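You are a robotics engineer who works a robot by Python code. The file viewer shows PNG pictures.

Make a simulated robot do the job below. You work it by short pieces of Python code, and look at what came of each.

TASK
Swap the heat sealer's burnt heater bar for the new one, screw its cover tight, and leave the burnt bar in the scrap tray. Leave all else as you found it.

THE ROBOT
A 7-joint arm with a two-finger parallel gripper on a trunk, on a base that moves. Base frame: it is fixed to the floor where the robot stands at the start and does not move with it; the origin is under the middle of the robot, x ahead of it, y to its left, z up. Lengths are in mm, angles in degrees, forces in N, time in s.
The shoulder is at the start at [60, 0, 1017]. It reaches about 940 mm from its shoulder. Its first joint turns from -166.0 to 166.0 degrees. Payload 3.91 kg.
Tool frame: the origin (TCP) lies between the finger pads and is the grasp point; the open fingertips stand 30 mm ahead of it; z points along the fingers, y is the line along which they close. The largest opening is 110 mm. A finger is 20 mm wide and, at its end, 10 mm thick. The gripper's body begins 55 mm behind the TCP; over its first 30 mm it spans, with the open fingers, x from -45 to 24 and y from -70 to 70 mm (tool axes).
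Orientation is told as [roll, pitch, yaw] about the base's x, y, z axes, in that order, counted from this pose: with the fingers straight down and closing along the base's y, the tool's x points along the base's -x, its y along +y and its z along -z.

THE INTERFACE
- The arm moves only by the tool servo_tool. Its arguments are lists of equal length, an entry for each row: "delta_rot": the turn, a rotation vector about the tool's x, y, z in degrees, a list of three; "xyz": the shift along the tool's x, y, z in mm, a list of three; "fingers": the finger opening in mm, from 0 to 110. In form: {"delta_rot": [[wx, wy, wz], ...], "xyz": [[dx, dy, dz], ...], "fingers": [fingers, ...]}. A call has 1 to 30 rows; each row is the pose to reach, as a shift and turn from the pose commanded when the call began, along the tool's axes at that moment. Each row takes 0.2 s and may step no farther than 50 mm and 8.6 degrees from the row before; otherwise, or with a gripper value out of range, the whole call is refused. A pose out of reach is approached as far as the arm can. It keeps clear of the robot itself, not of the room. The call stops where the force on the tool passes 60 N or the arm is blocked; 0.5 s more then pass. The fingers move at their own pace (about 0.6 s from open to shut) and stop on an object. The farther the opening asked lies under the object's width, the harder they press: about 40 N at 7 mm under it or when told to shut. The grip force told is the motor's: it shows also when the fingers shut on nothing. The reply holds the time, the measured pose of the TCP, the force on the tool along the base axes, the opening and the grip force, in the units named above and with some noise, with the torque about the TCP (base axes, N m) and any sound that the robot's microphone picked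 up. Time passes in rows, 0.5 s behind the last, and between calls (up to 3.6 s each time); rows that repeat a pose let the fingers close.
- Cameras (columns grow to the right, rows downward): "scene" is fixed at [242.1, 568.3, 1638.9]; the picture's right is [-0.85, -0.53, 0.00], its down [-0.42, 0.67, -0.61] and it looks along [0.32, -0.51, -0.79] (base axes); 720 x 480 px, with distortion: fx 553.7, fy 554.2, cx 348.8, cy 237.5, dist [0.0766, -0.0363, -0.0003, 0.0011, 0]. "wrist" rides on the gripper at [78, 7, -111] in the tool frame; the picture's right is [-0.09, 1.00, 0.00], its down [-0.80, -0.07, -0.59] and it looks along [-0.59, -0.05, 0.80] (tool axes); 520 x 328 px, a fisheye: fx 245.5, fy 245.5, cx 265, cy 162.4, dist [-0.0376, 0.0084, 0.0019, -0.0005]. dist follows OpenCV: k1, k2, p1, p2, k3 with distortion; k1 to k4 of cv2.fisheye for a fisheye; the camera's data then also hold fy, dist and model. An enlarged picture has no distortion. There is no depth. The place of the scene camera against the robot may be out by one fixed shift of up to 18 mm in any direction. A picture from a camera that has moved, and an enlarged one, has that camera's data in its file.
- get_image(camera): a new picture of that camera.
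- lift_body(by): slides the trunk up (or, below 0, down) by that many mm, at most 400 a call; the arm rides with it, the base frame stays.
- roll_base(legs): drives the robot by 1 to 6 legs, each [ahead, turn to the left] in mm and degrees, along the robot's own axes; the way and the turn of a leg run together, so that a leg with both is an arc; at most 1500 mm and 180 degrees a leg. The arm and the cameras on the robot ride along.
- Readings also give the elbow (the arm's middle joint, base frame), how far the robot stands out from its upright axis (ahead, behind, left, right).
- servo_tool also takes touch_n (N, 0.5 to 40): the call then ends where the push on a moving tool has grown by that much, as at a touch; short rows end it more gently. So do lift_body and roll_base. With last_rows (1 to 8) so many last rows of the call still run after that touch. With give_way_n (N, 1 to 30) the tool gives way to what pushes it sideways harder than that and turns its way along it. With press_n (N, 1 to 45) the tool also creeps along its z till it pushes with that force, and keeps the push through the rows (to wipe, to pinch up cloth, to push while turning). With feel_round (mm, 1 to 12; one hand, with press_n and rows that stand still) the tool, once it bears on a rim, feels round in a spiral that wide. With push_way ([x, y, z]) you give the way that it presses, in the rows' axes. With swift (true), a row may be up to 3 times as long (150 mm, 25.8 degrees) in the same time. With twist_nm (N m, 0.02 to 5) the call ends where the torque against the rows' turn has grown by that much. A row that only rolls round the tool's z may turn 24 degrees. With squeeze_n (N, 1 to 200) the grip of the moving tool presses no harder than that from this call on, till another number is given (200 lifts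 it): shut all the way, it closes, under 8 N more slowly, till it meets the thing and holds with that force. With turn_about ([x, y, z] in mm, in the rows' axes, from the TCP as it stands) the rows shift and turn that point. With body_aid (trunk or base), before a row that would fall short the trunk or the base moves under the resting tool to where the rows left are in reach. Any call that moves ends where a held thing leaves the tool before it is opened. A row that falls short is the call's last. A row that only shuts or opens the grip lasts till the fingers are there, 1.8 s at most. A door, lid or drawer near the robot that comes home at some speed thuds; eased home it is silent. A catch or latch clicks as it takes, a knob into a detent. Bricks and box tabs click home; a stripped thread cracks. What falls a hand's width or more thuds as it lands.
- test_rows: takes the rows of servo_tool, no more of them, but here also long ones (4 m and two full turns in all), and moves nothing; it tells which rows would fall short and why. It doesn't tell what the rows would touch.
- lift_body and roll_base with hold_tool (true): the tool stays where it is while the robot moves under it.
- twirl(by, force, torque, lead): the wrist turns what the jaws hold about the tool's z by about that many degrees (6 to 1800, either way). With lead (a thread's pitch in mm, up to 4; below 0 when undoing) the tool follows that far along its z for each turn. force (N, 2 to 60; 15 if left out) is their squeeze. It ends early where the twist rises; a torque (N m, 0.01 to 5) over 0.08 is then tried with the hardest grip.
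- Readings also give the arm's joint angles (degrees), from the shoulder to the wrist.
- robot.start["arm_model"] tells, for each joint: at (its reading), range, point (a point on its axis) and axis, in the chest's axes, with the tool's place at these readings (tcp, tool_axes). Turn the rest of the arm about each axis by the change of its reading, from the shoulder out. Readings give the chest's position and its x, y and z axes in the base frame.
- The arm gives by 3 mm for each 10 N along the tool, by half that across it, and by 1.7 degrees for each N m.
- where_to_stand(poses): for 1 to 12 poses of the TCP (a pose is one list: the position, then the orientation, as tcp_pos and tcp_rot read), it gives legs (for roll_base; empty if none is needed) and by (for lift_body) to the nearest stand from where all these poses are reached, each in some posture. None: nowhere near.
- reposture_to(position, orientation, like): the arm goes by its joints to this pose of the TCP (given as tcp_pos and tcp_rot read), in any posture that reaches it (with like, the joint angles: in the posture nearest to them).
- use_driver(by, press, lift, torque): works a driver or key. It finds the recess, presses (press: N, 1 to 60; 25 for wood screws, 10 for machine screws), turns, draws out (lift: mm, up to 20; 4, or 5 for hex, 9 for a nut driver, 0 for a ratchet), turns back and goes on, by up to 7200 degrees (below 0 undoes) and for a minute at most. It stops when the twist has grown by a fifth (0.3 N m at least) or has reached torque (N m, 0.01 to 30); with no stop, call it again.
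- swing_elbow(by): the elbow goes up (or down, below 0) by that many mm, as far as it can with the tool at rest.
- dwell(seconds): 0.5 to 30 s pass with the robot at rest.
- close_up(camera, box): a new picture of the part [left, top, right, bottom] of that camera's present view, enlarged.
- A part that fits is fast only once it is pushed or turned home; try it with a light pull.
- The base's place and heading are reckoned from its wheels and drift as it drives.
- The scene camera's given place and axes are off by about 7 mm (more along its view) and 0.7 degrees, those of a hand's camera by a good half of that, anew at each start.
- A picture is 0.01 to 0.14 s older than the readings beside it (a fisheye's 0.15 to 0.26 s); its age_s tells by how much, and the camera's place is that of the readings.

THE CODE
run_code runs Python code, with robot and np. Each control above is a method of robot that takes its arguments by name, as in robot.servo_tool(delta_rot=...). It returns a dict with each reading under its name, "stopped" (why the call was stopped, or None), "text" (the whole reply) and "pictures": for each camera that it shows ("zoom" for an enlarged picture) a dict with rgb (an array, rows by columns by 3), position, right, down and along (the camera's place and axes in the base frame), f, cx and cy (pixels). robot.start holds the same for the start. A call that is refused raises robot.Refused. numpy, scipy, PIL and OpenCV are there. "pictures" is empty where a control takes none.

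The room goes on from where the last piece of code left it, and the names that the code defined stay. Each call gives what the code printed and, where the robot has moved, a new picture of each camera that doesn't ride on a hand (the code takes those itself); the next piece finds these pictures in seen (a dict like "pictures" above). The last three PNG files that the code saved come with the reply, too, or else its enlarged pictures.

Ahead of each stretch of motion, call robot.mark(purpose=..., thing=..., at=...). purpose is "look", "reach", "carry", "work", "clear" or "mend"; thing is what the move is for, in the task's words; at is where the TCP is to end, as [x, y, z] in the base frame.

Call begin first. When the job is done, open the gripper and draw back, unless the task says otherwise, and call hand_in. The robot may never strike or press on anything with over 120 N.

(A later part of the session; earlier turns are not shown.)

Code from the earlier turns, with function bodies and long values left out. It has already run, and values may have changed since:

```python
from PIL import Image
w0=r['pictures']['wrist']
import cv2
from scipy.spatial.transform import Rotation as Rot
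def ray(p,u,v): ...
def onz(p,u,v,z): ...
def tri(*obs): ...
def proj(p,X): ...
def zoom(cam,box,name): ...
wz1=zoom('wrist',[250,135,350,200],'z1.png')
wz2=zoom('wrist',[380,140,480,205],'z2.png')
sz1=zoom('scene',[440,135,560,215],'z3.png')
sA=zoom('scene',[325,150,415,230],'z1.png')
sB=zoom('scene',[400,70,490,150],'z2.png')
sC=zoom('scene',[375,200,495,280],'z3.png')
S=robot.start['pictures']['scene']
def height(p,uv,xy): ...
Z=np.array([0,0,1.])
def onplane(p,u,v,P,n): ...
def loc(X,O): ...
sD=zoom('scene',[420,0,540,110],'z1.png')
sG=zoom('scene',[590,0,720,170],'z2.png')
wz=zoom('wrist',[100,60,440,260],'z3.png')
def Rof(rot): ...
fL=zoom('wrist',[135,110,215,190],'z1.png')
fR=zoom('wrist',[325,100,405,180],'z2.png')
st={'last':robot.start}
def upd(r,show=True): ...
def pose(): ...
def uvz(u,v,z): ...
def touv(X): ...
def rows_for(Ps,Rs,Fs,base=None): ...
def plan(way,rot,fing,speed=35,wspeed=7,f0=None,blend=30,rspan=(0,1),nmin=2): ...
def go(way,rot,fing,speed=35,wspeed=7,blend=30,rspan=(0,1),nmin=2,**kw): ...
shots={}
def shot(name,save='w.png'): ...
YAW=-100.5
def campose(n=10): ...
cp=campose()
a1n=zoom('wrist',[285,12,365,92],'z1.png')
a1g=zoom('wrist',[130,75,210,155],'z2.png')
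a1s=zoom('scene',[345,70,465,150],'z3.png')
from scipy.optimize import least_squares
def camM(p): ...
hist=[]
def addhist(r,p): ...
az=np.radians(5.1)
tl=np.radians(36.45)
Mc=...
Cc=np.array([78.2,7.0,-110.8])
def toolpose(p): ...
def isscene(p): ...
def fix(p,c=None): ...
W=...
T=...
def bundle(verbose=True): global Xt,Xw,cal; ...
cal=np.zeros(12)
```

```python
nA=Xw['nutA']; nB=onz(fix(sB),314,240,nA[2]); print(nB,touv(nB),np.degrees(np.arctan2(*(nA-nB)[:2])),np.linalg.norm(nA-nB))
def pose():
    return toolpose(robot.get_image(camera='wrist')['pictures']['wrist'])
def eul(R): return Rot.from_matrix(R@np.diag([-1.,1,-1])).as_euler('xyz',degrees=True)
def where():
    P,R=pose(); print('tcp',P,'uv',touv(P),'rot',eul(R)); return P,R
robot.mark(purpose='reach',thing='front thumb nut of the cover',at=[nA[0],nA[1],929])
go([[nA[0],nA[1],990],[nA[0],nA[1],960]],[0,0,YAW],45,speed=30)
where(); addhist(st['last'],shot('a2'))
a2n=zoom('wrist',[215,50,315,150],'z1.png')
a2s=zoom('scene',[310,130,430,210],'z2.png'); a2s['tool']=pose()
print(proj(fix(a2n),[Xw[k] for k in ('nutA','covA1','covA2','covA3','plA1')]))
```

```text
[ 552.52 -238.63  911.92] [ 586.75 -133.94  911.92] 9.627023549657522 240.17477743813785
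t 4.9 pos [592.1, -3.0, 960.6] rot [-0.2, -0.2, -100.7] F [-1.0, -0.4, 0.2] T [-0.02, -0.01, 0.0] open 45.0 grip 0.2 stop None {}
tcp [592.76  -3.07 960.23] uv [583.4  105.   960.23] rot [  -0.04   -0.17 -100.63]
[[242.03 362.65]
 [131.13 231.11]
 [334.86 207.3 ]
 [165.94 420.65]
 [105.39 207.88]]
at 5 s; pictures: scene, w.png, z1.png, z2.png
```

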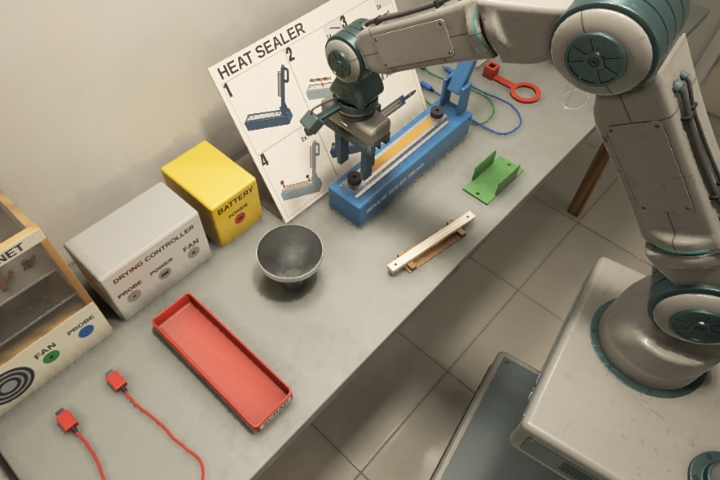

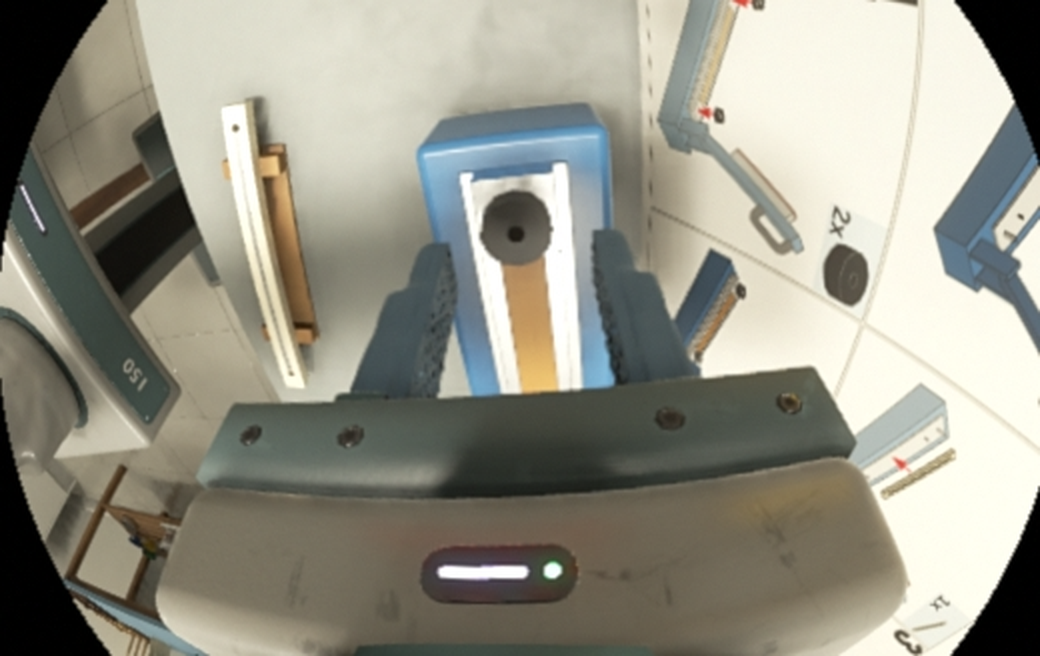

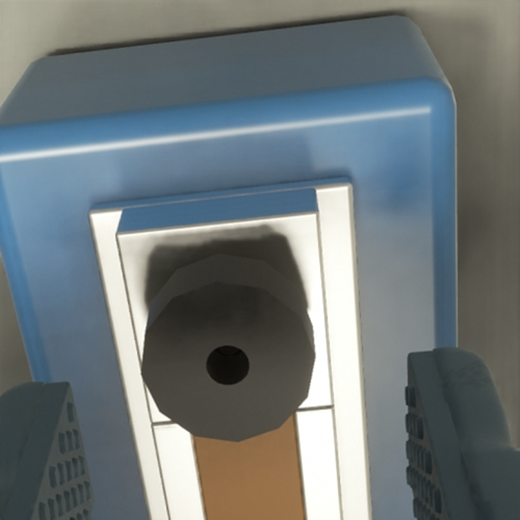

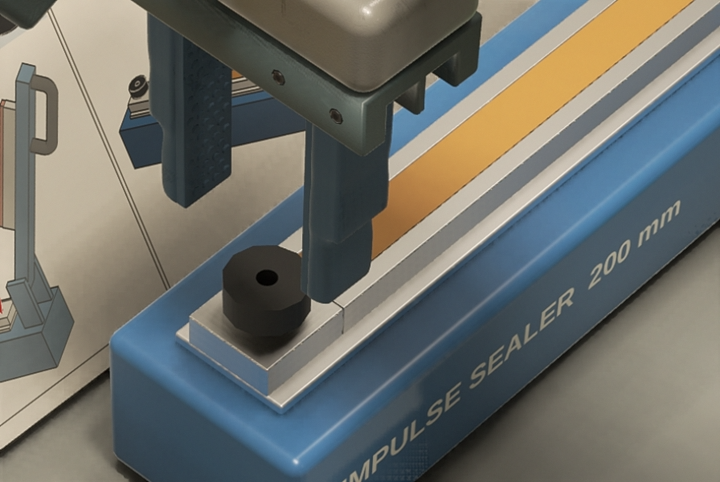

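```python
a2b=zoom('wrist',[90,35,160,105],'z1.png')
a2c=zoom('wrist',[110,140,180,210],'z2.png')
W['nutA'].append((a2n,227.5,365)); W['covA1'].append((a2n,117,234)); W['covA2'].append((a2n,317,211)); W['covA3'].append((a2n,152,424)); W['plA1'].append((a2n,90,211))
T['s1'][2].append((a2s,278,77.5)); T['s2'][2].append((a2s,336,115.5))
bundle()
print(proj(fix(a2b),Xw['barA']),proj(fix(a2c),Xw['barB']))
print([h[0] for h in hist]);print([Rot.from_matrix(h[1]@Mc.T).as_rotvec(degrees=True) for h in hist])
```

```text
g1 [ 392.04 -270.38  824.47] [ 434.75 -194.41  824.47] [0.13 0.13]
g2 [ 411.44 -166.13  823.47] [434.83 -88.37 823.47] [0.12 0.31 0.27]
g3 [ 384.85 -152.61  822.58] [406.22 -79.92 822.58] [0.17 0.15 0.22]
g4 [ 362.15 -274.    824.3 ] [ 406.02 -203.41  824.3 ] [0.13 0.13]
g5 [ 418.36 -283.96  824.95] [ 463.11 -202.97  824.95] [0.17 0.17]
g6 [ 441.65 -162.44  823.4 ] [463.86 -79.23 823.4 ] [0.22 0.29 0.25]
barA [455.29  75.26 838.82] [433.95 156.97 838.82] [0.6 0.6]
barB [398.23 -89.03 840.22] [407.78 -14.97 840.22] [0.06 0.06]
nutA [590.98  -0.66 913.74] [581.21 107.05 913.74] [0.45 0.13 0.4 ]
covA1 [578.42  18.   898.21] [565.45 123.11 898.21] [0.45 0.12 0.39]
covA2 [609.15  12.94 897.65] [596.59 123.73 897.65] [0.65 0.21 0.57]
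covA3 [572.96 -14.82 898.65] [566.06  89.84 898.65] [0.58 0.21 0.4 ]
plA1 [572.72  18.66 885.24] [559.73 122.71 885.24] [0.62 0.24 0.52]
tL+ [  9.81 -55.2   29.93] [0.03]
tL- [ -9.57 -55.19  29.85] [0.03]
tR+ [10.38 55.15 30.16] [0.04]
tR- [-8.87 55.25 30.04] [0.05]
s1 [ 23.21 -24.61 -62.4 ] [0.03 0.3  0.19]
s2 [ 23.36 -45.54 -62.72] [0.03 0.18 0.15]
cal [ 1.17  2.36  0.14 -0.37  0.02 -0.16 -9.76  7.85 -7.09 -0.33 -0.21 -1.01] 
sd [0.65 0.54 0.67 0.15 0.12 0.15 3.32 3.04 2.61 0.2  0.17 0.18]
[[268.33 257.18]] [[299.83 316.85]]
[array([  78.99,    7.41, -110.68]), array([  79.72,    6.47, -110.15]), array([  78.2 ,    7.26, -110.5 ])]
[array([-0.02, -0.1 ,  0.02]), array([-0.18, -0.08,  0.  ]), array([-0.16,  0.03, -0.07])]
at 5 s; pictures: z1.png, z2.png
```

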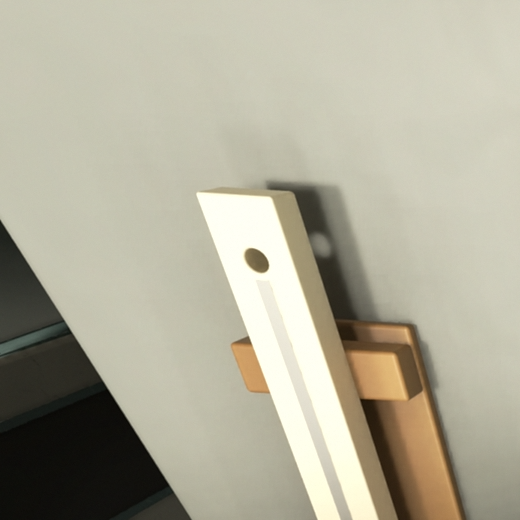

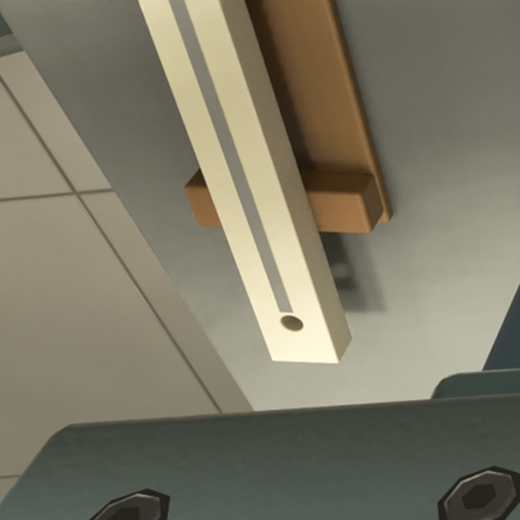

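```python
W['barA'].append((a2b,257,260.5)); W['barB'].append((a2c,291.5,322.5))
def pkey(p):
    P=p['tool'][0] if isscene(p) else toolpose(p)[0]
    return tuple(np.round(P,1))
def adj(PR,n): return PR[0]+n[:3],Rot.from_rotvec(n[3:],degrees=True).as_matrix()@PR[1]
def camdir(p,u,v):
    o,d=ray(p,u,v); return camM(p).T@d
LEVEL=[['g1','g2','g3','g4','g5','g6'],['barA','barB'],['covA1','covA2','covA3']]
def bundle(verbose=True):
    global cal,Xw,Xt,PN
    wk=list(W);tk=list(T)
    keys=[]
    for o in [o for k in wk for o in W[k]]+[o for k in tk for o in T[k][2] if isscene(o[0])]:
        if isscene(o[0]) and 'tool' not in o[0]: continue
        if pkey(o[0]) not in keys: keys.append(pkey(o[0]))
    nw,nt,nk=len(wk),len(tk),len(keys)
    x0=np.r_[cal,np.concatenate([tri(*[(fix(p),u,v) for p,u,v in W[k]])[0] for k in wk]),np.concatenate([T[k][0] for k in tk]),np.zeros(6*nk)]
    SM=camM(S);SP=np.array(S['position'])
    def prep(o):
        p,u,v=o; sc=isscene(p)
        return sc,camdir(p,u,v),(p.get('tool') if sc else toolpose(p)),(keys.index(pkey(p)) if ((not sc or 'tool' in p) and pkey(p) in keys) else None)
    OW=[[prep(o) for o in W[k]] for k in wk]; OT=[[prep(o) for o in T[k][2]] for k in tk]
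    def err(Xc,d):
        e=Xc-d*(Xc@d); a=np.array([d[2],0,-d[0]]);a/=np.linalg.norm(a); return np.array([e@a,e@np.cross(d,a)])
    def res(x,rep=False):
        c=x[:12];N=x[12+3*nw+3*nt:].reshape(-1,6)
        out=[c/np.array([2.5]*3+[.35]*3+[12]*3+[.6]*3),(N/np.array([.5]*3+[.12]*3)).ravel()]
        Mw=Mc@Rot.from_rotvec(c[3:6],degrees=True).as_matrix();Cw=Cc+c[:3]
        Ms=SM@Rot.from_rotvec(c[9:12],degrees=True).as_matrix();Cs=SP+c[6:9]
        NR=Rot.from_rotvec(N[:,3:],degrees=True).as_matrix()
        Xs=x[12:12+3*nw].reshape(-1,3)
        for g in LEVEL:
            zz=np.array([Xs[wk.index(k),2] for k in g]); out.append((zz-zz.mean())/.3)
        for i,k in enumerate(wk):
            X=Xs[i];es=[]
            for sc,d,PR,ki in OW[i]:
                Xc=Ms.T@(X-Cs) if sc else Mw.T@((NR[ki]@PR[1]).T@(X-PR[0]-N[ki,:3])-Cw)
                e=err(Xc,d);out.append(e/(.3 if sc else .0011*np.linalg.norm(Xc)));es.append(np.linalg.norm(e))
            if rep: print(k,X,touv(X),np.round(es,2))
        for i,k in enumerate(tk):
            j=12+3*nw+3*i; Y=x[j:j+3]; out.append((Y-np.array(T[k][0]))/np.array(T[k][1])); es=[]
            for sc,d,PR,ki in OT[i]:
                Xc=Ms.T@(PR[0]+N[ki,:3]+NR[ki]@PR[1]@Y-Cs) if sc else Mw.T@(Y-Cw)
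                e=err(Xc,d);out.append(e/(.3 if sc else .2));es.append(np.linalg.norm(e))
            if rep: print(k,Y,np.round(es,2))
        Ys=x[12+3*nw:12+3*nw+12].reshape(4,3)
        out.append(np.array([Ys[0,0]+Ys[1,0],Ys[2,0]+Ys[3,0],Ys[0,0]-Ys[2,0]])/.4)
        return np.concatenate(out)
    s=least_squares(res,x0); cal=s.x[:12]; res(s.x,verbose)
    Xw={k:s.x[12+3*i:15+3*i] for i,k in enumerate(wk)}
    PN=dict(zip(keys,s.x[12+3*nw+3*nt:].reshape(-1,6)))
    C=np.linalg.inv(s.jac.T@s.jac); print('cost',s.cost,'cal',cal,'\nsd',np.sqrt(np.diag(C))[:12]); 
    if verbose: print(np.array(list(PN.values())))
bundle()
P,R=adj(toolpose(a2n),PN[pkey(a2n)]); print(P,eul(R),'nut in tool',R.T@(Xw['nutA']-P))
nA=Xw['nutA']; nB=onz(fix(sB),314,240,nA[2]); print(nB,touv(nB),np.degrees(np.arctan2(*(nA-nB)[:2])),np.linalg.norm(nA-nB))
vs=[(219,282),(263,287),(298,315),(315,356),(307,396),(279,428),(238,442),(194,436),(158,410),(141,371),(148,329),(177,296)]
c=onz(fix(a2n),227.5,365,nA[2])
for uv in vs:
    d=onz(fix(a2n),*uv,nA[2])-c; print(round(np.linalg.norm(d),2),round(np.degrees(np.arctan2(d[1],d[0]))%30,1),end='; ')
```

```text
g1 [ 392.34 -269.61  822.63] [ 434.9  -193.59  822.63] [0.07 0.03]
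g2 [ 411.69 -165.31  822.72] [434.92 -87.52 822.72] [0.06 0.22 0.32]
g3 [ 385.1  -151.43  822.43] [406.25 -78.71 822.43] [0.42 0.21 0.08]
g4 [ 362.42 -273.09  822.6 ] [ 406.12 -202.47  822.6 ] [0.06 0.04]
g5 [ 418.72 -283.43  822.69] [ 463.36 -202.38  822.69] [0.21 0.07]
g6 [ 441.78 -161.72  822.67] [463.85 -78.5  822.67] [0.21 0.13 0.14]
barA [455.62  75.58 840.11] [434.22 157.35 840.11] [0.24 0.15 0.17]
barB [398.37 -88.28 840.08] [407.79 -14.2  840.08] [0.05 0.02 0.02]
nutA [591.22  -1.14 913.05] [581.53 106.62 913.05] [0.05 0.16 0.05]
covA1 [578.72  17.61 897.47] [565.82 122.78 897.47] [0.09 0.07 0.03]
covA2 [609.42  12.61 897.37] [596.92 123.45 897.37] [0.2  0.26 0.05]
covA3 [573.22 -15.36 897.56] [566.41  89.36 897.56] [0.2  0.12 0.08]
plA1 [573.05  18.34 884.48] [560.11 122.46 884.48] [0.09 0.08 0.04]
tL+ [  9.63 -55.12  29.96] [0.01]
tL- [ -9.64 -55.12  29.91] [0.01]
tR+ [ 9.64 55.13 30.12] [0.03]
tR- [-9.58 55.17 30.02] [0.02]
s1 [ 22.69 -24.98 -62.59] [0.02 0.14 0.12]
s2 [ 22.8  -45.81 -62.72] [0.01 0.08 0.11]
cost 10.711869197573709 cal [ -0.12   1.51  -0.18  -0.03   0.22   0.15 -10.4    2.53  -4.54  -0.6
  -0.42  -0.89] 
sd [0.5  0.48 0.67 0.15 0.12 0.14 3.75 2.12 3.   0.17 0.19 0.15]
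[[ 0.04  0.14  0.04  0.07 -0.01 -0.07]
 [-0.54  0.04  0.07 -0.04  0.14  0.12]
 [ 0.52 -0.19 -0.11  0.01 -0.1  -0.04]]
[593.28  -3.26 960.13] [   0.06   -0.14 -100.67] nut in tool [ 1.81 -2.46 47.07]
[ 551.02 -237.14  913.05] [ 585.01 -132.75  913.05] 9.666319793781758 239.39601014320363
13.18 18.7; 13.49 20.9; 13.24 21.7; 13.3 20.6; 13.27 20.9; 13.44 20.4; 13.44 20.4; 13.44 20.1; 13.34 19.2; 13.2 18.5; 13.09 17.6; 13.15 17.3;
at 5 s; pictures: none, as the robot has not moved
```

```python
def pose():
    p=robot.get_image(camera='wrist')['pictures']['wrist']; PR=toolpose(p)
    k=pkey(p)
    if k in PN: return adj(PR,PN[k])
    r=st['last']; P2=np.array(r['tcp_pos'],float);R2=Rof(r['tcp_rot'])
    return (PR[0]+P2)/2, Rot.from_matrix(np.array([PR[1],R2])).mean().as_matrix()
go([[nA[0],nA[1],930.5]],[0,0,-115],36,speed=15)
where()
robot.mark(purpose='work',thing='front thumb nut of the cover',at=[nA[0],nA[1],932])
r=upd(robot.twirl(by=-360,force=30,torque=1.5,lead=-1)); print(r['text'])
where(); shot('a3')
a3n=zoom('wrist',[215,75,315,175],'z1.png')
a3s=zoom('scene',[310,130,430,210],'z2.png'); a3s['tool']=toolpose(a3n)
```

```text
t 6.1 pos [589.3, -0.7, 928.7] rot [0.0, 0.1, -115.1] F [0.3, 0.3, 0.2] T [-0.02, -0.02, 0.0] open 35.9 grip 0.0 stop None {}
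tcp [590.06  -0.38 929.07] uv [580.25 107.15 929.07] rot [   0.02    0.11 -115.03]
t 18.4 pos [589.5, -1.7, 931.3] rot [0.1, -0.1, 65.0] F [0.6, -0.3, -1.0] T [0.02, 0.02, 0.0] open 39.7 grip 0.0 stop None {}
time_s: 18.4
tcp_pos: [589.5, -1.7, 931.3]
tcp_rot: [0.1, -0.1, 65.0]
force: [0.6, -0.3, -1.0]
mean force: [-0.52, -0.1, -1.28]
wrist_torque: [0.02, 0.02, 0.0]
opening: 39.7
grip_force: 0.0
joint angles: [15.8, 33.1, 21.4, 96.2, -14.2, 53.5, -54.1]
elbow: [291.0, -52.6, 1318.0]
trunk travel left (down, up): [-462.0, 148.0]
robot x, y, heading: [-2.6, -0.4, -0.1]
stands out: [652.0, 250.0, 258.0, 258.0]
chest position: [0.3, 0.7, 1017.0]
chest axes: [[1.0, 0.0, 0.0], [0.0, 1.0, 0.0], [0.0, 0.0, 1.0]]
fingers rolled: -360.0
strokes: 3
tcp [590.34  -1.42 931.97] uv [580.72 106.18 931.97] rot [ 0.11 -0.14 65.02]
at 18 s; pictures: scene, w.png, z1.png, z2.png
```

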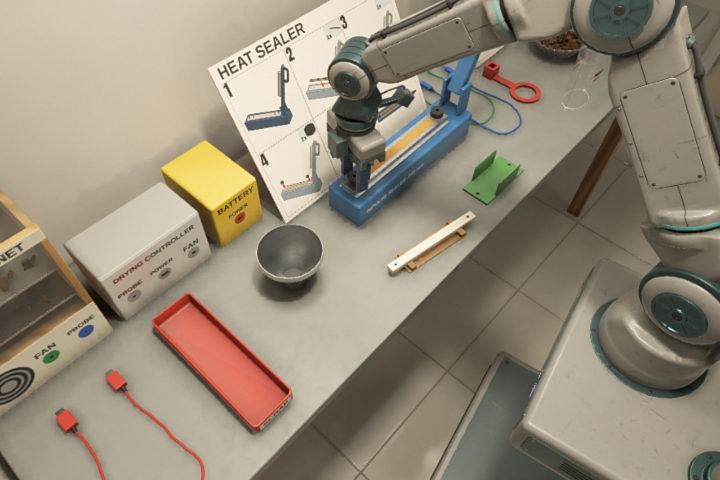

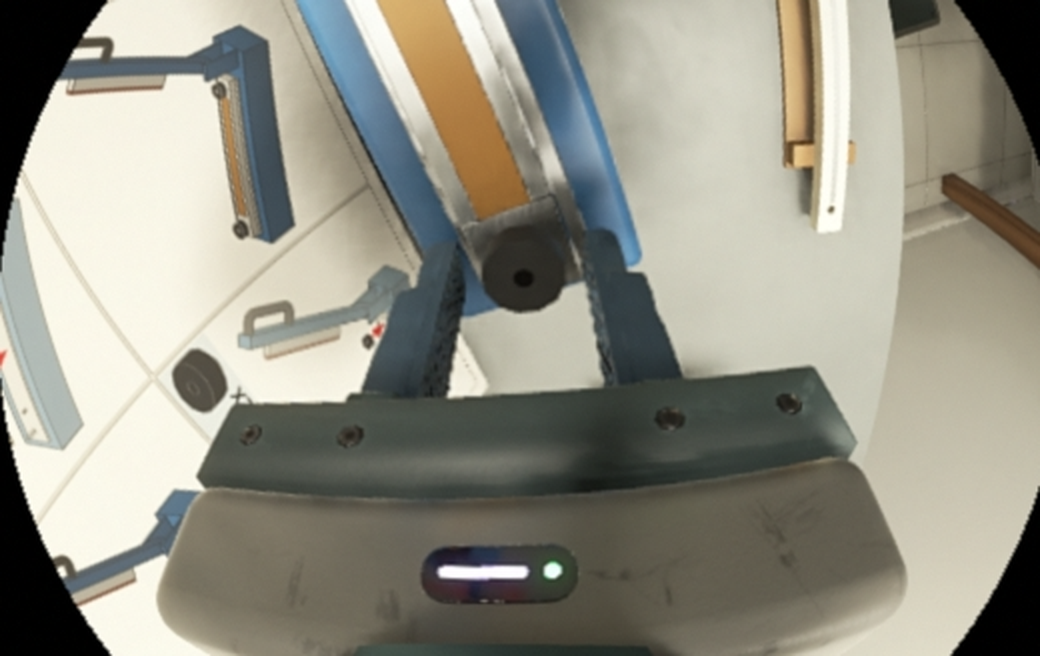

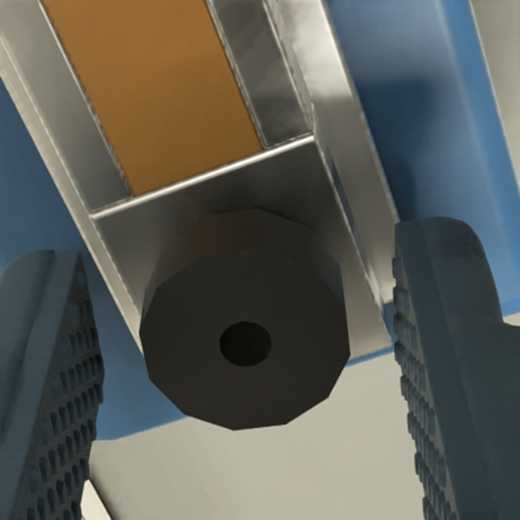

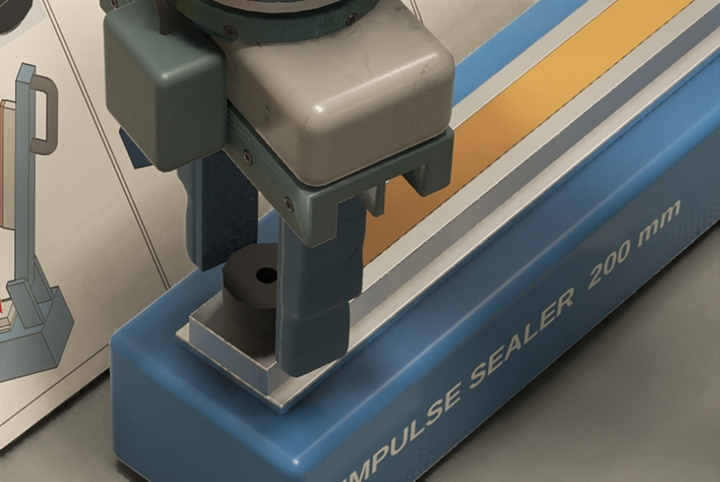

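```python
def blob(p,uv,r=30,thr=None,dark=True):
    g=cv2.GaussianBlur(p['rgb'].astype(np.float32).mean(2),(0,0),1.0); u,v=int(round(uv[0])),int(round(uv[1]))
    x0,y0=max(u-r,0),max(v-r,0); sub=g[y0:v+r+1,x0:u+r+1]
    if not dark: sub=-sub
    cen=np.median(sub[v-y0-2:v-y0+3,u-x0-2:u-x0+3]); edge=np.median(np.r_[sub[0],sub[-1],sub[:,0],sub[:,-1]])
    t=cen+(edge-cen)*(0.6 if thr is None else thr)
    n,l=cv2.connectedComponents((sub<t).astype(np.uint8)); m=(l==l[v-y0,u-x0])
    ys,xs=np.nonzero(m); return np.array([xs.mean()+x0,ys.mean()+y0]),m.sum()
print(blob(a2s,(267,277),16),blob(a3s,(267,274),14),blob(sA,(266,157),16),blob(sB,(314,240),16),blob(a2n,(227,365),32),blob(a3n,(245,343),36))
a3b=zoom('wrist',[380,65,450,135],'z1.png'); uv=proj(fix(a3b),Xw['barA'])[0]; print(uv,blob(a3b,uv,25))
print(proj(fix(a3n),Xw['covA3']))
```

```text
(array([266.38, 277.5 ]), np.int64(292)) (array([266.21, 275.02]), np.int64(287)) (array([265.79, 157.13]), np.int64(301)) (array([313.68, 239.88]), np.int64(218)) (array([227.33, 364.44]), np.int64(1356)) (array([244.77, 343.41]), np.int64(1874))
[207.34 311.21] (array([213.38, 314.95]), np.int64(420))
[[308.31 132.88]]
at 18 s; pictures: z1.png
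```

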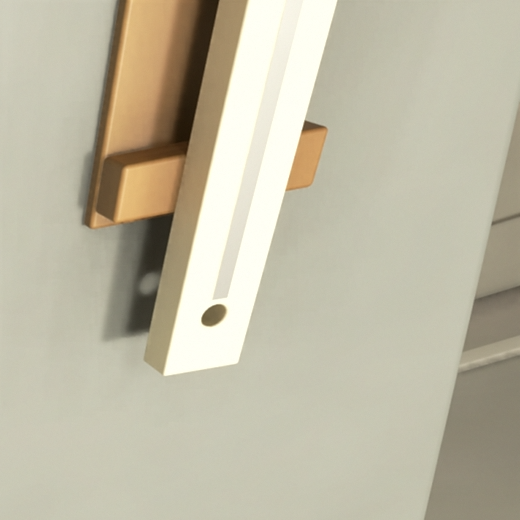

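```python
W['barA'].append((a3b,213.4,315)); W['covA3'].append((a3n,315,135))
W['covA4']=[(a3n,91,216),(a2n,333,407),(a1n,250,397)]; LEVEL[2].append('covA4')
W['nutA1']=[(a3n,244.8,343.4),(a3s,266.2,275.0)]
bundle()
print(proj(fix(a3s),[Xw['nutA'],Xw['nutA']+Z]))
P,R=where(); print('nut in tool',R.T@(Xw['nutA']-P))
```

```text
g1 [ 392.29 -269.43  822.97] [ 434.82 -193.43  822.97] [0.08 0.03]
g2 [ 411.54 -165.17  823.06] [434.75 -87.4  823.06] [0.07 0.22 0.32]
g3 [ 384.95 -151.32  822.77] [406.08 -78.63 822.77] [0.41 0.21 0.08]
g4 [ 362.39 -272.95  822.93] [ 406.06 -202.34  822.93] [0.06 0.04]
g5 [ 418.68 -283.22  823.02] [ 463.28 -202.18  823.02] [0.21 0.07]
g6 [ 441.62 -161.54  823.  ] [463.66 -78.35 823.  ] [0.21 0.13 0.15]
barA [455.22  75.79 840.64] [433.79 157.48 840.64] [0.28 0.13 0.21 0.12]
barB [398.18 -88.1  840.56] [407.57 -14.06 840.56] [0.11 0.06 0.03]
nutA [590.93  -0.91 913.29] [581.2  106.8  913.29] [0.07 0.18 0.07]
covA1 [578.4   17.83 897.77] [565.46 122.94 897.77] [0.06 0.06 0.04]
covA2 [609.09  12.87 897.66] [596.54 123.65 897.66] [0.24 0.27 0.05]
covA3 [572.89 -15.16 897.79] [566.06  89.49 897.79] [0.27 0.1  0.07 0.06]
plA1 [572.72  18.56 884.77] [559.75 122.62 884.77] [0.12 0.06 0.06]
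covA4 [603.54 -20.29 897.85] [597.13  90.04 897.85] [0.07 0.09 0.22]
nutA1 [591.13  -1.42 913.56] [581.49 106.33 913.56] [0.02 0.07]
tL+ [  9.65 -55.22  29.84] [0.03]
tL- [ -9.64 -55.21  29.81] [0.03]
tR+ [ 9.67 55.09 30.24] [0.04]
tR- [-9.57 55.14 30.13] [0.03]
s1 [ 22.7  -25.07 -62.7 ] [0.01 0.13 0.12]
s2 [ 22.8  -45.9  -62.84] [0.01 0.08 0.1 ]
cost 12.44263055898717 cal [ -0.07   1.42  -0.3   -0.02   0.22   0.08 -10.64   2.    -4.18  -0.63
  -0.43  -0.94] 
sd [0.46 0.38 0.62 0.14 0.1  0.11 3.66 2.01 2.92 0.16 0.18 0.13]
[[ 0.09  0.2   0.13  0.11 -0.04 -0.06]
 [-0.58  0.1   0.16 -0.03  0.14  0.11]
 [ 0.34 -0.1  -0.06  0.03 -0.07 -0.04]
 [ 0.18 -0.21 -0.22 -0.04 -0.03  0.03]]
[[266.09 277.08]
 [266.13 274.75]]
tcp [591.36  -1.35 932.41] uv [581.7  106.44 932.41] rot [ 0.08 -0.16 65.07]
nut in tool [-0.17  0.55 19.12]
at 18 s; pictures: none, as the robot has not moved
```

```python
robot.mark(purpose='work',thing='front thumb nut of the cover',at=[nA[0],nA[1],938])
r=upd(robot.twirl(by=-1800,force=20,lead=-1)); print(r['text'])
where(); shot('a4')
a4n=zoom('wrist',[215,75,315,175],'z1.png')
a4s=zoom('scene',[310,130,430,210],'z2.png'); a4s['tool']=toolpose(a4n)
```

```text
t 66.2 pos [590.7, -2.8, 938.9] rot [-0.1, 0.1, -163.7] F [0.4, -0.6, 0.6] T [-0.02, -0.01, -0.01] open 24.6 grip 18.5 stop it has come off its thread and is still held {}
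time_s: 66.2
tcp_pos: [590.7, -2.8, 938.9]
tcp_rot: [-0.1, 0.1, -163.7]
force: [0.4, -0.6, 0.6]
wrist_torque: [-0.02, -0.01, -0.01]
opening: 24.6
grip_force: 18.5
joint angles: [36.0, 41.8, 52.6, 95.8, -36.9, 61.3, -168.2]
elbow: [296.6, -136.1, 1282.4]
trunk travel left (down, up): [-461.0, 149.0]
robot x, y, heading: [-2.6, -0.4, -0.1]
stands out: [693.0, 250.0, 258.0, 258.0]
chest position: [0.3, 0.6, 1016.9]
chest axes: [[1.0, 0.0, -0.0001], [0.0, 1.0, 0.0], [0.0001, 0.0, 1.0]]
fingers rolled: -1210.0
strokes: 8
stopped: it has come off its thread and is still held
tcp [591.28  -2.23 939.06] uv [581.78 105.56 939.06] rot [  -0.07    0.08 -163.73]
at 66 s; pictures: scene, w.png, z1.png, z2.png
```

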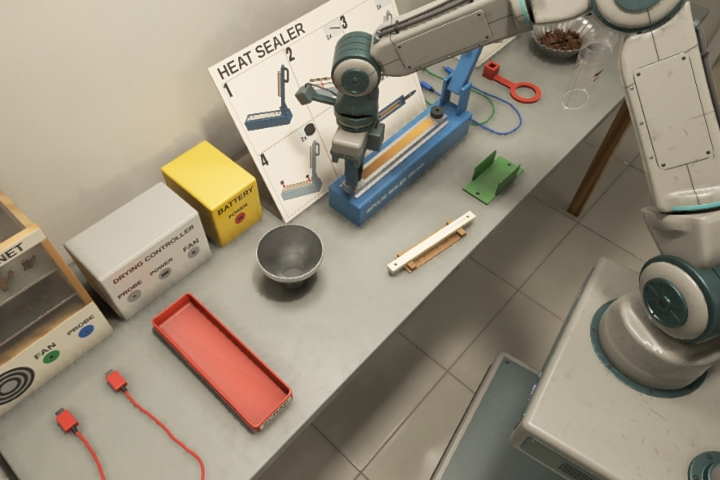

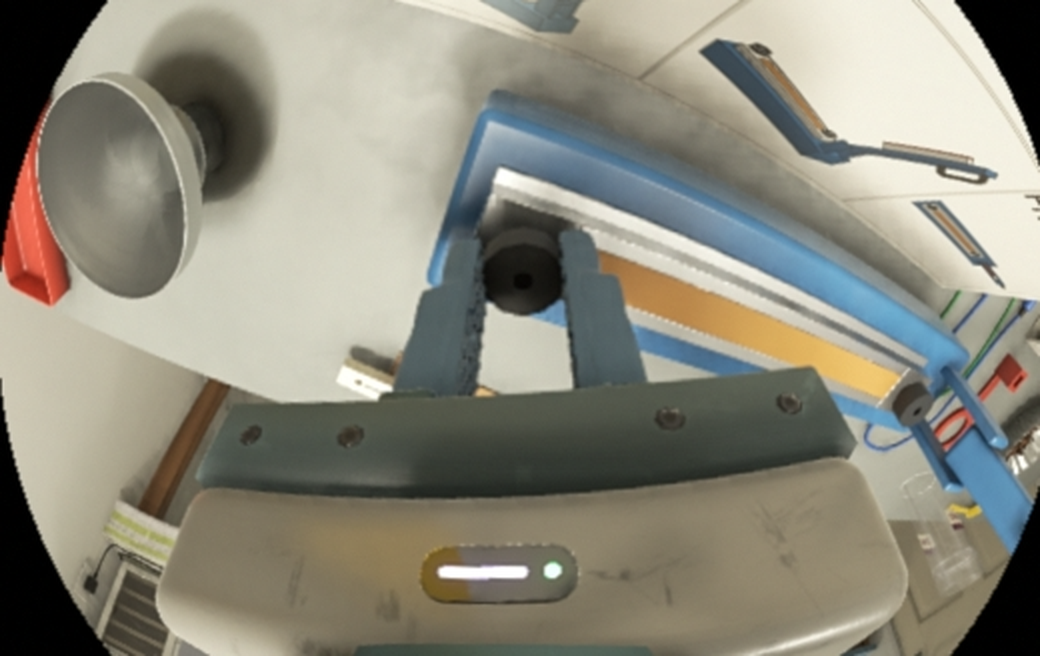

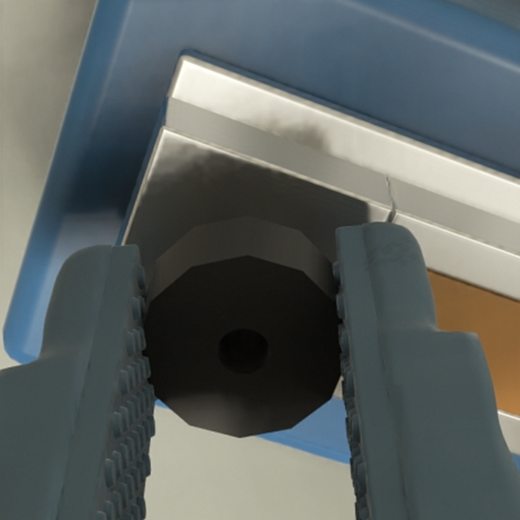

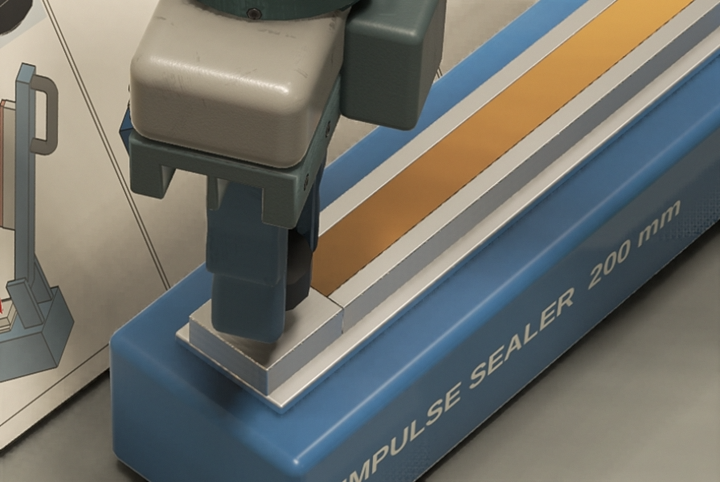

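```python
a4B=zoom('wrist',[425,170,490,235],'z1.png')
a4F=zoom('wrist',[15,30,135,150],'z2.png')
offA=pose()
parkA=uvz(505,160,0)
robot.mark(purpose='carry',thing='front thumb nut of the cover',at=list(parkA+853*Z))
P,R=pose()
go([[P[0],P[1],972],parkA+972*Z,parkA+863*Z],[0,0,65],18,speed=30,wspeed=8,blend=18,rspan=(0.06,0.97),squeeze_n=20)
where(); shot('a5')
```

```text
t 71.3 pos [524.8, 65.8, 862.6] rot [0.0, 0.1, 65.3] F [-0.2, 0.5, -0.4] T [-0.03, -0.05, 0.02] open 24.6 grip 18.3 stop None {}
tcp [525.    65.96 863.41] uv [504.19 160.53 863.41] rot [ 0.05  0.11 65.33]
at 71 s; pictures: scene, z1.png, z2.png, w.png
```

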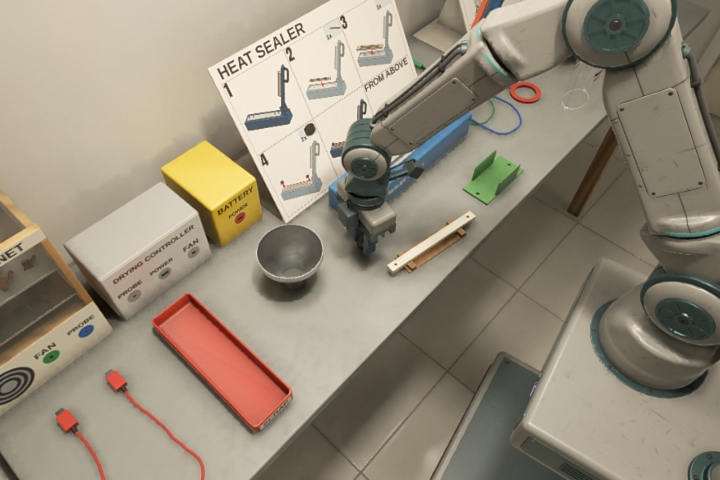

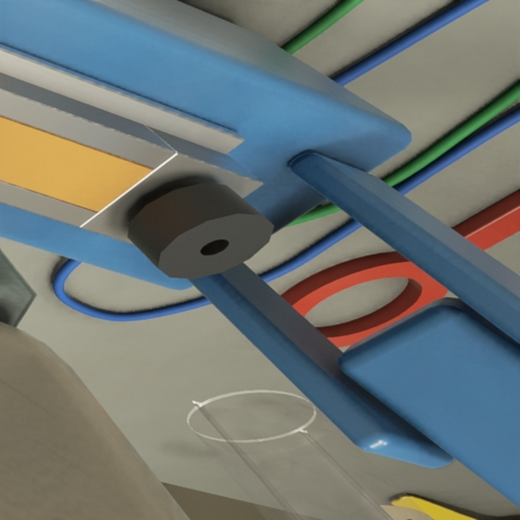

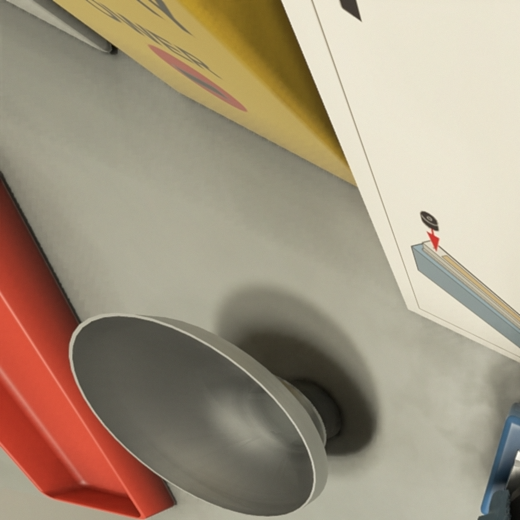

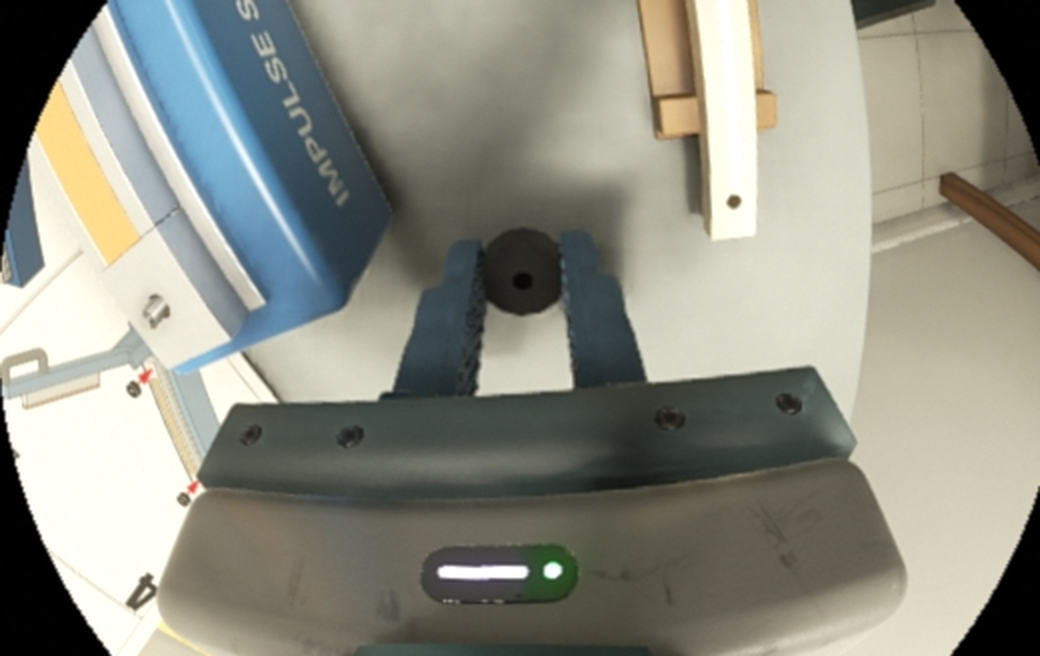

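```python
a5st=zoom('wrist',[40,115,120,195],'z1.png')
a5b=zoom('wrist',[325,50,405,130],'z2.png')
def rel(d,n,fing,**kw):
    d=np.array(d,float)
    return upd(robot.servo_tool(xyz=[[float(x) for x in d*(i+1)/n] for i in range(n)],delta_rot=[[0,0,0]]*n,fingers=[fing]*n,**kw))
r=rel([0,0,14],7,18,touch_n=3); print(r['text']); where()
W['nutB']=[(a4B,215,247),(sB,313.7,239.9)]; LEVEL.append(['nutA','nutB'])
print(tri(*[(fix(p),u,v) for p,u,v in W['nutB']]))
```

```text
t 73.3 pos [526.2, 64.5, 852.8] rot [0.0, 0.0, 65.4] F [1.1, -0.4, 0.3] T [0.02, 0.02, -0.01] open 24.6 grip 18.3 stop stopped in row 7: the force on the tool changed by as much as was asked; the commanded pose now lies on the row's line, as far along as the tool got {}
time_s: 73.3
tcp_pos: [526.2, 64.5, 852.8]
tcp_rot: [0.0, 0.0, 65.4]
force: [1.1, -0.4, 0.3]
wrist_torque: [0.02, 0.02, -0.01]
opening: 24.6
grip_force: 18.3
joint angles: [8.1, 33.7, 20.2, 111.8, -18.3, 37.6, -41.8]
elbow: [301.3, -19.6, 1314.2]
joints allow a turn about the tool's z of: [280.0, -170.0]
trunk travel left (down, up): [-462.0, 148.0]
robot x, y, heading: [-2.6, -0.4, -0.1]
stands out: [587.0, 250.0, 258.0, 258.0]
chest position: [0.2, 0.7, 1016.9]
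chest axes: [[1.0, 0.0, 0.0], [0.0, 1.0, -0.0001], [0.0, 0.0001, 1.0]]
stopped in row 7: the force on the tool changed by as much as was asked; the commanded pose now lies on the row's line, as far along as the tool got
tcp [526.06  64.69 852.93] uv [505.46 159.47 852.93] rot [-0.01  0.01 65.36]
(array([ 551.33, -237.62,  912.18]), [0.3, 0.3])
at 73 s; pictures: scene, z1.png, z2.png
```

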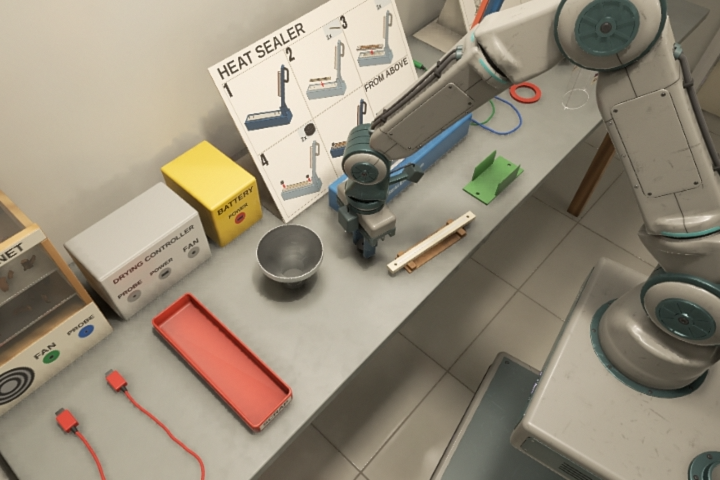

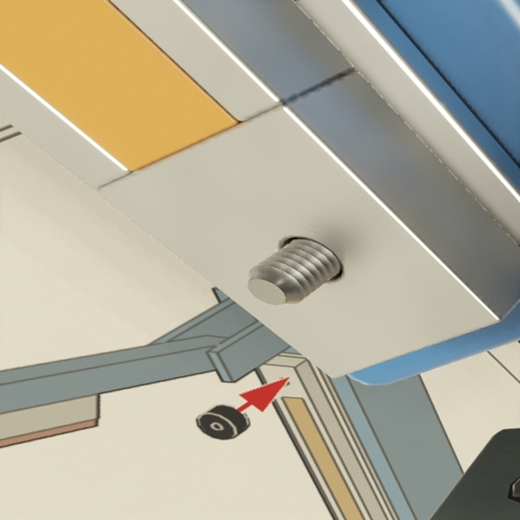

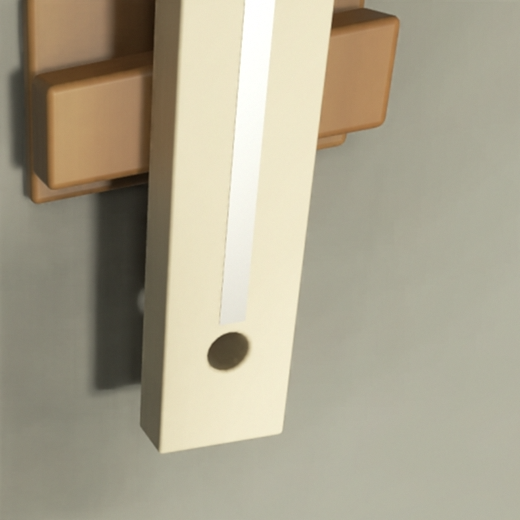

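```python
putA=pose()
W['barA'].append((a5b,228.5,351)); W['covA3'].append((a5st,282,104)); W['covA1'].append((a5st,500,319))
bundle(False)
nA=Xw['nutA'];nB=Xw['nutB'];print(nA,nB,np.linalg.norm(nA-nB))
a=-np.arctan2(*(nA-nB)[:2]); print(np.degrees(a)); U=np.array([np.cos(a),np.sin(a),0]); V=np.array([-np.sin(a),np.cos(a),0]); YAW=np.degrees(a)-90
for nm,uv,du in [('pad low near',(312,203),-6),('pad low far',(290,195),6),('pad hi near',(395,0),-6),('pad hi far',(367,0),6),('arm low near',(268,411),-13),('arm low far',(220,388),13),('arm near up',(447,0),-13),('arm far mid',(293,205),13),('post top',(288,386),-20),('post top back',(322,360),-20)]:
    print(nm,loc(onplane(fix(sD),*uv,nB+du*U,U),nB))
robot.mark(purpose='clear',thing='front thumb nut of the cover',at=list(putA[0]))
rel([0,0,0],1,40)
robot.mark(purpose='reach',thing='rear thumb nut of the cover',at=[nB[0],nB[1],930])
P,R=pose()
xy=lambda X,z: np.array([X[0],X[1],z])
go([xy(P,965),xy(nB+45*V,975),xy(nB,960)],[0,0,YAW],40,speed=35,wspeed=8,blend=50,rspan=(0.04,0.92))
where(); shot('b1'); print(st['last']['joint angles'])
b1n=zoom('wrist',[205,60,325,180],'z1.png')
b1s=zoom('scene',[390,10,530,140],'z2.png'); b1s['tool']=toolpose(b1n)
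print(proj(fix(b1n),nB))
```

```text
cost 15.036195578262532 cal [ -0.06   1.4   -0.63   0.05   0.22   0.04 -13.25   2.26  -1.74  -0.7
  -0.55  -1.01] 
sd [0.42 0.36 0.57 0.13 0.09 0.11 3.31 1.85 2.56 0.15 0.17 0.12]
[590.97  -0.84 912.39] [ 551.4 -237.4  912.3] 239.84197509992416
-9.497070270179657
pad low near [  -6.    -61.96 1023.82]
pad low far [   6.    -63.82 1021.1 ]
pad hi near [  -6.    -95.63 1099.58]
pad hi far [   6.    -95.12 1094.98]
arm low near [-13.   -47.3  928.59]
arm low far [ 13.   -47.04 927.22]
arm near up [ -13.   -125.83 1089.47]
arm far mid [  13.    -80.33 1004.69]
post top [-20.   -47.78 945.76]
post top back [-20.   -73.38 945.09]
t 73.9 pos [526.2, 64.6, 852.6] rot [0.0, 0.1, 65.4] F [-0.1, 0.1, -0.3] T [0.02, 0.01, 0.01] open 40.4 grip 0.1 stop None {}
t 80.4 pos [549.5, -237.3, 958.9] rot [0.1, 0.4, -99.8] F [-0.3, -1.2, -0.2] T [0.02, -0.01, -0.01] open 40.4 grip 0.0 stop None {}
tcp [ 549.61 -237.17  959.42] uv [ 581.21 -143.23  959.42] rot [  0.07   0.33 -99.7 ]
[13.7, 32.2, -17.4, 91.6, 11.2, 58.0, 65.1]
[[257.53 273.9 ]]
at 80 s; pictures: scene, w.png, z1.png, z2.png
```

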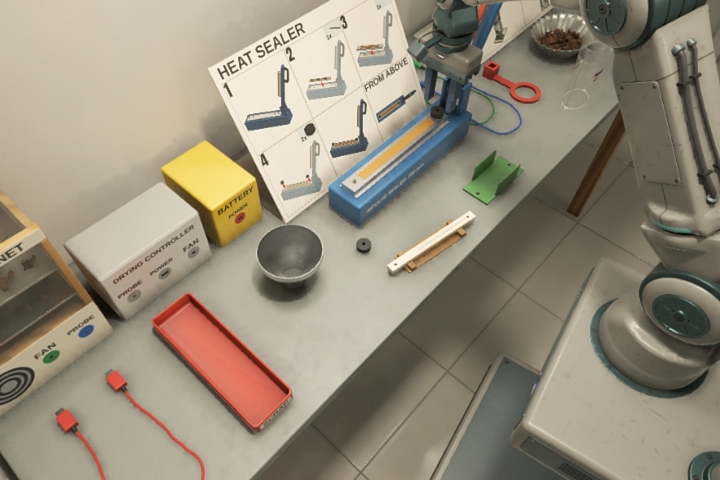

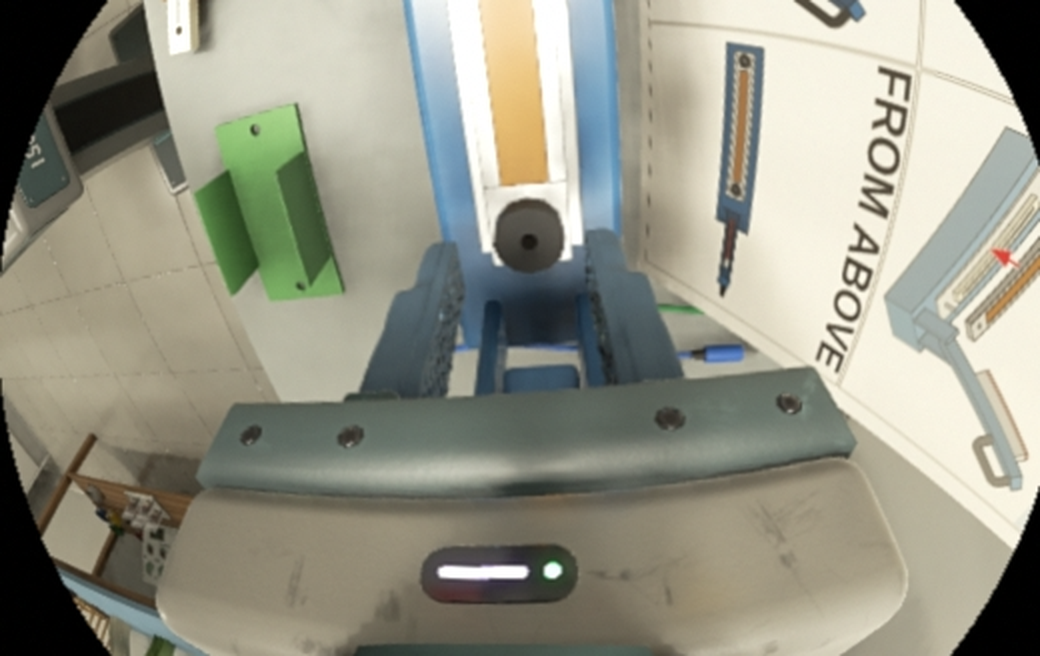

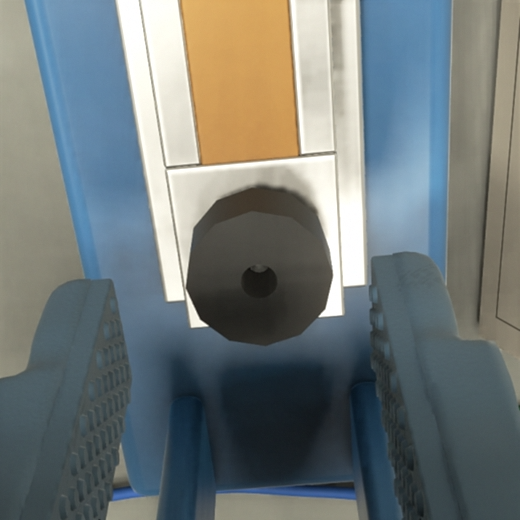

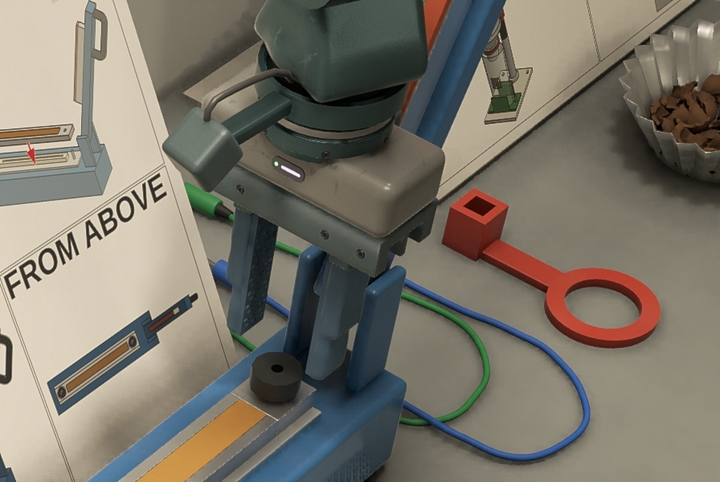

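```python
b1g=zoom('wrist',[90,50,190,155],'z3.png')
for k in ('g1','g2'): print(k,proj(fix(b1g),Xw[k]))
b1z=zoom('wrist',[225,80,305,160],'z1.png')
def wire(p,PR,box,img,col):
    (x0,x1),(y0,y1),(z0,z1)=box
    C=np.array([[x,y,z] for x in(x0,x1) for y in(y0,y1) for z in(z0,z1)],float)
    uv=proj(fix(p),PR[0]+C@PR[1].T)
    for i in range(8):
        for b in (1,2,4):
            if not i&b: cv2.line(img,tuple(int(round(t)) for t in uv[i]),tuple(int(round(t)) for t in uv[i|b]),col,1,cv2.LINE_AA)
sG['tool']=toolpose(w0)
ims=[]
for p in (a3s,a4s,sG,a1s):
    im=p['rgb'].copy()
    wire(p,p['tool'],[(-23,23),(-58,58),(-72,-55)],im,(255,255,0))
    wire(p,p['tool'],[(-23,23),(-58,58),(-105,-72)],im,(255,0,0))
    wire(p,p['tool'],[(-45,-23),(-18,18),(-115,-75)],im,(0,255,255))
    ims.append(im)
Image.fromarray(np.vstack([np.hstack(ims[:2]),np.hstack(ims[2:])])).save('z2.png')
```

```text
g1 [[372.09 447.58]]
g2 [[237.21 137.51]]
at 80 s; pictures: z3.png, z1.png, z2.png
```

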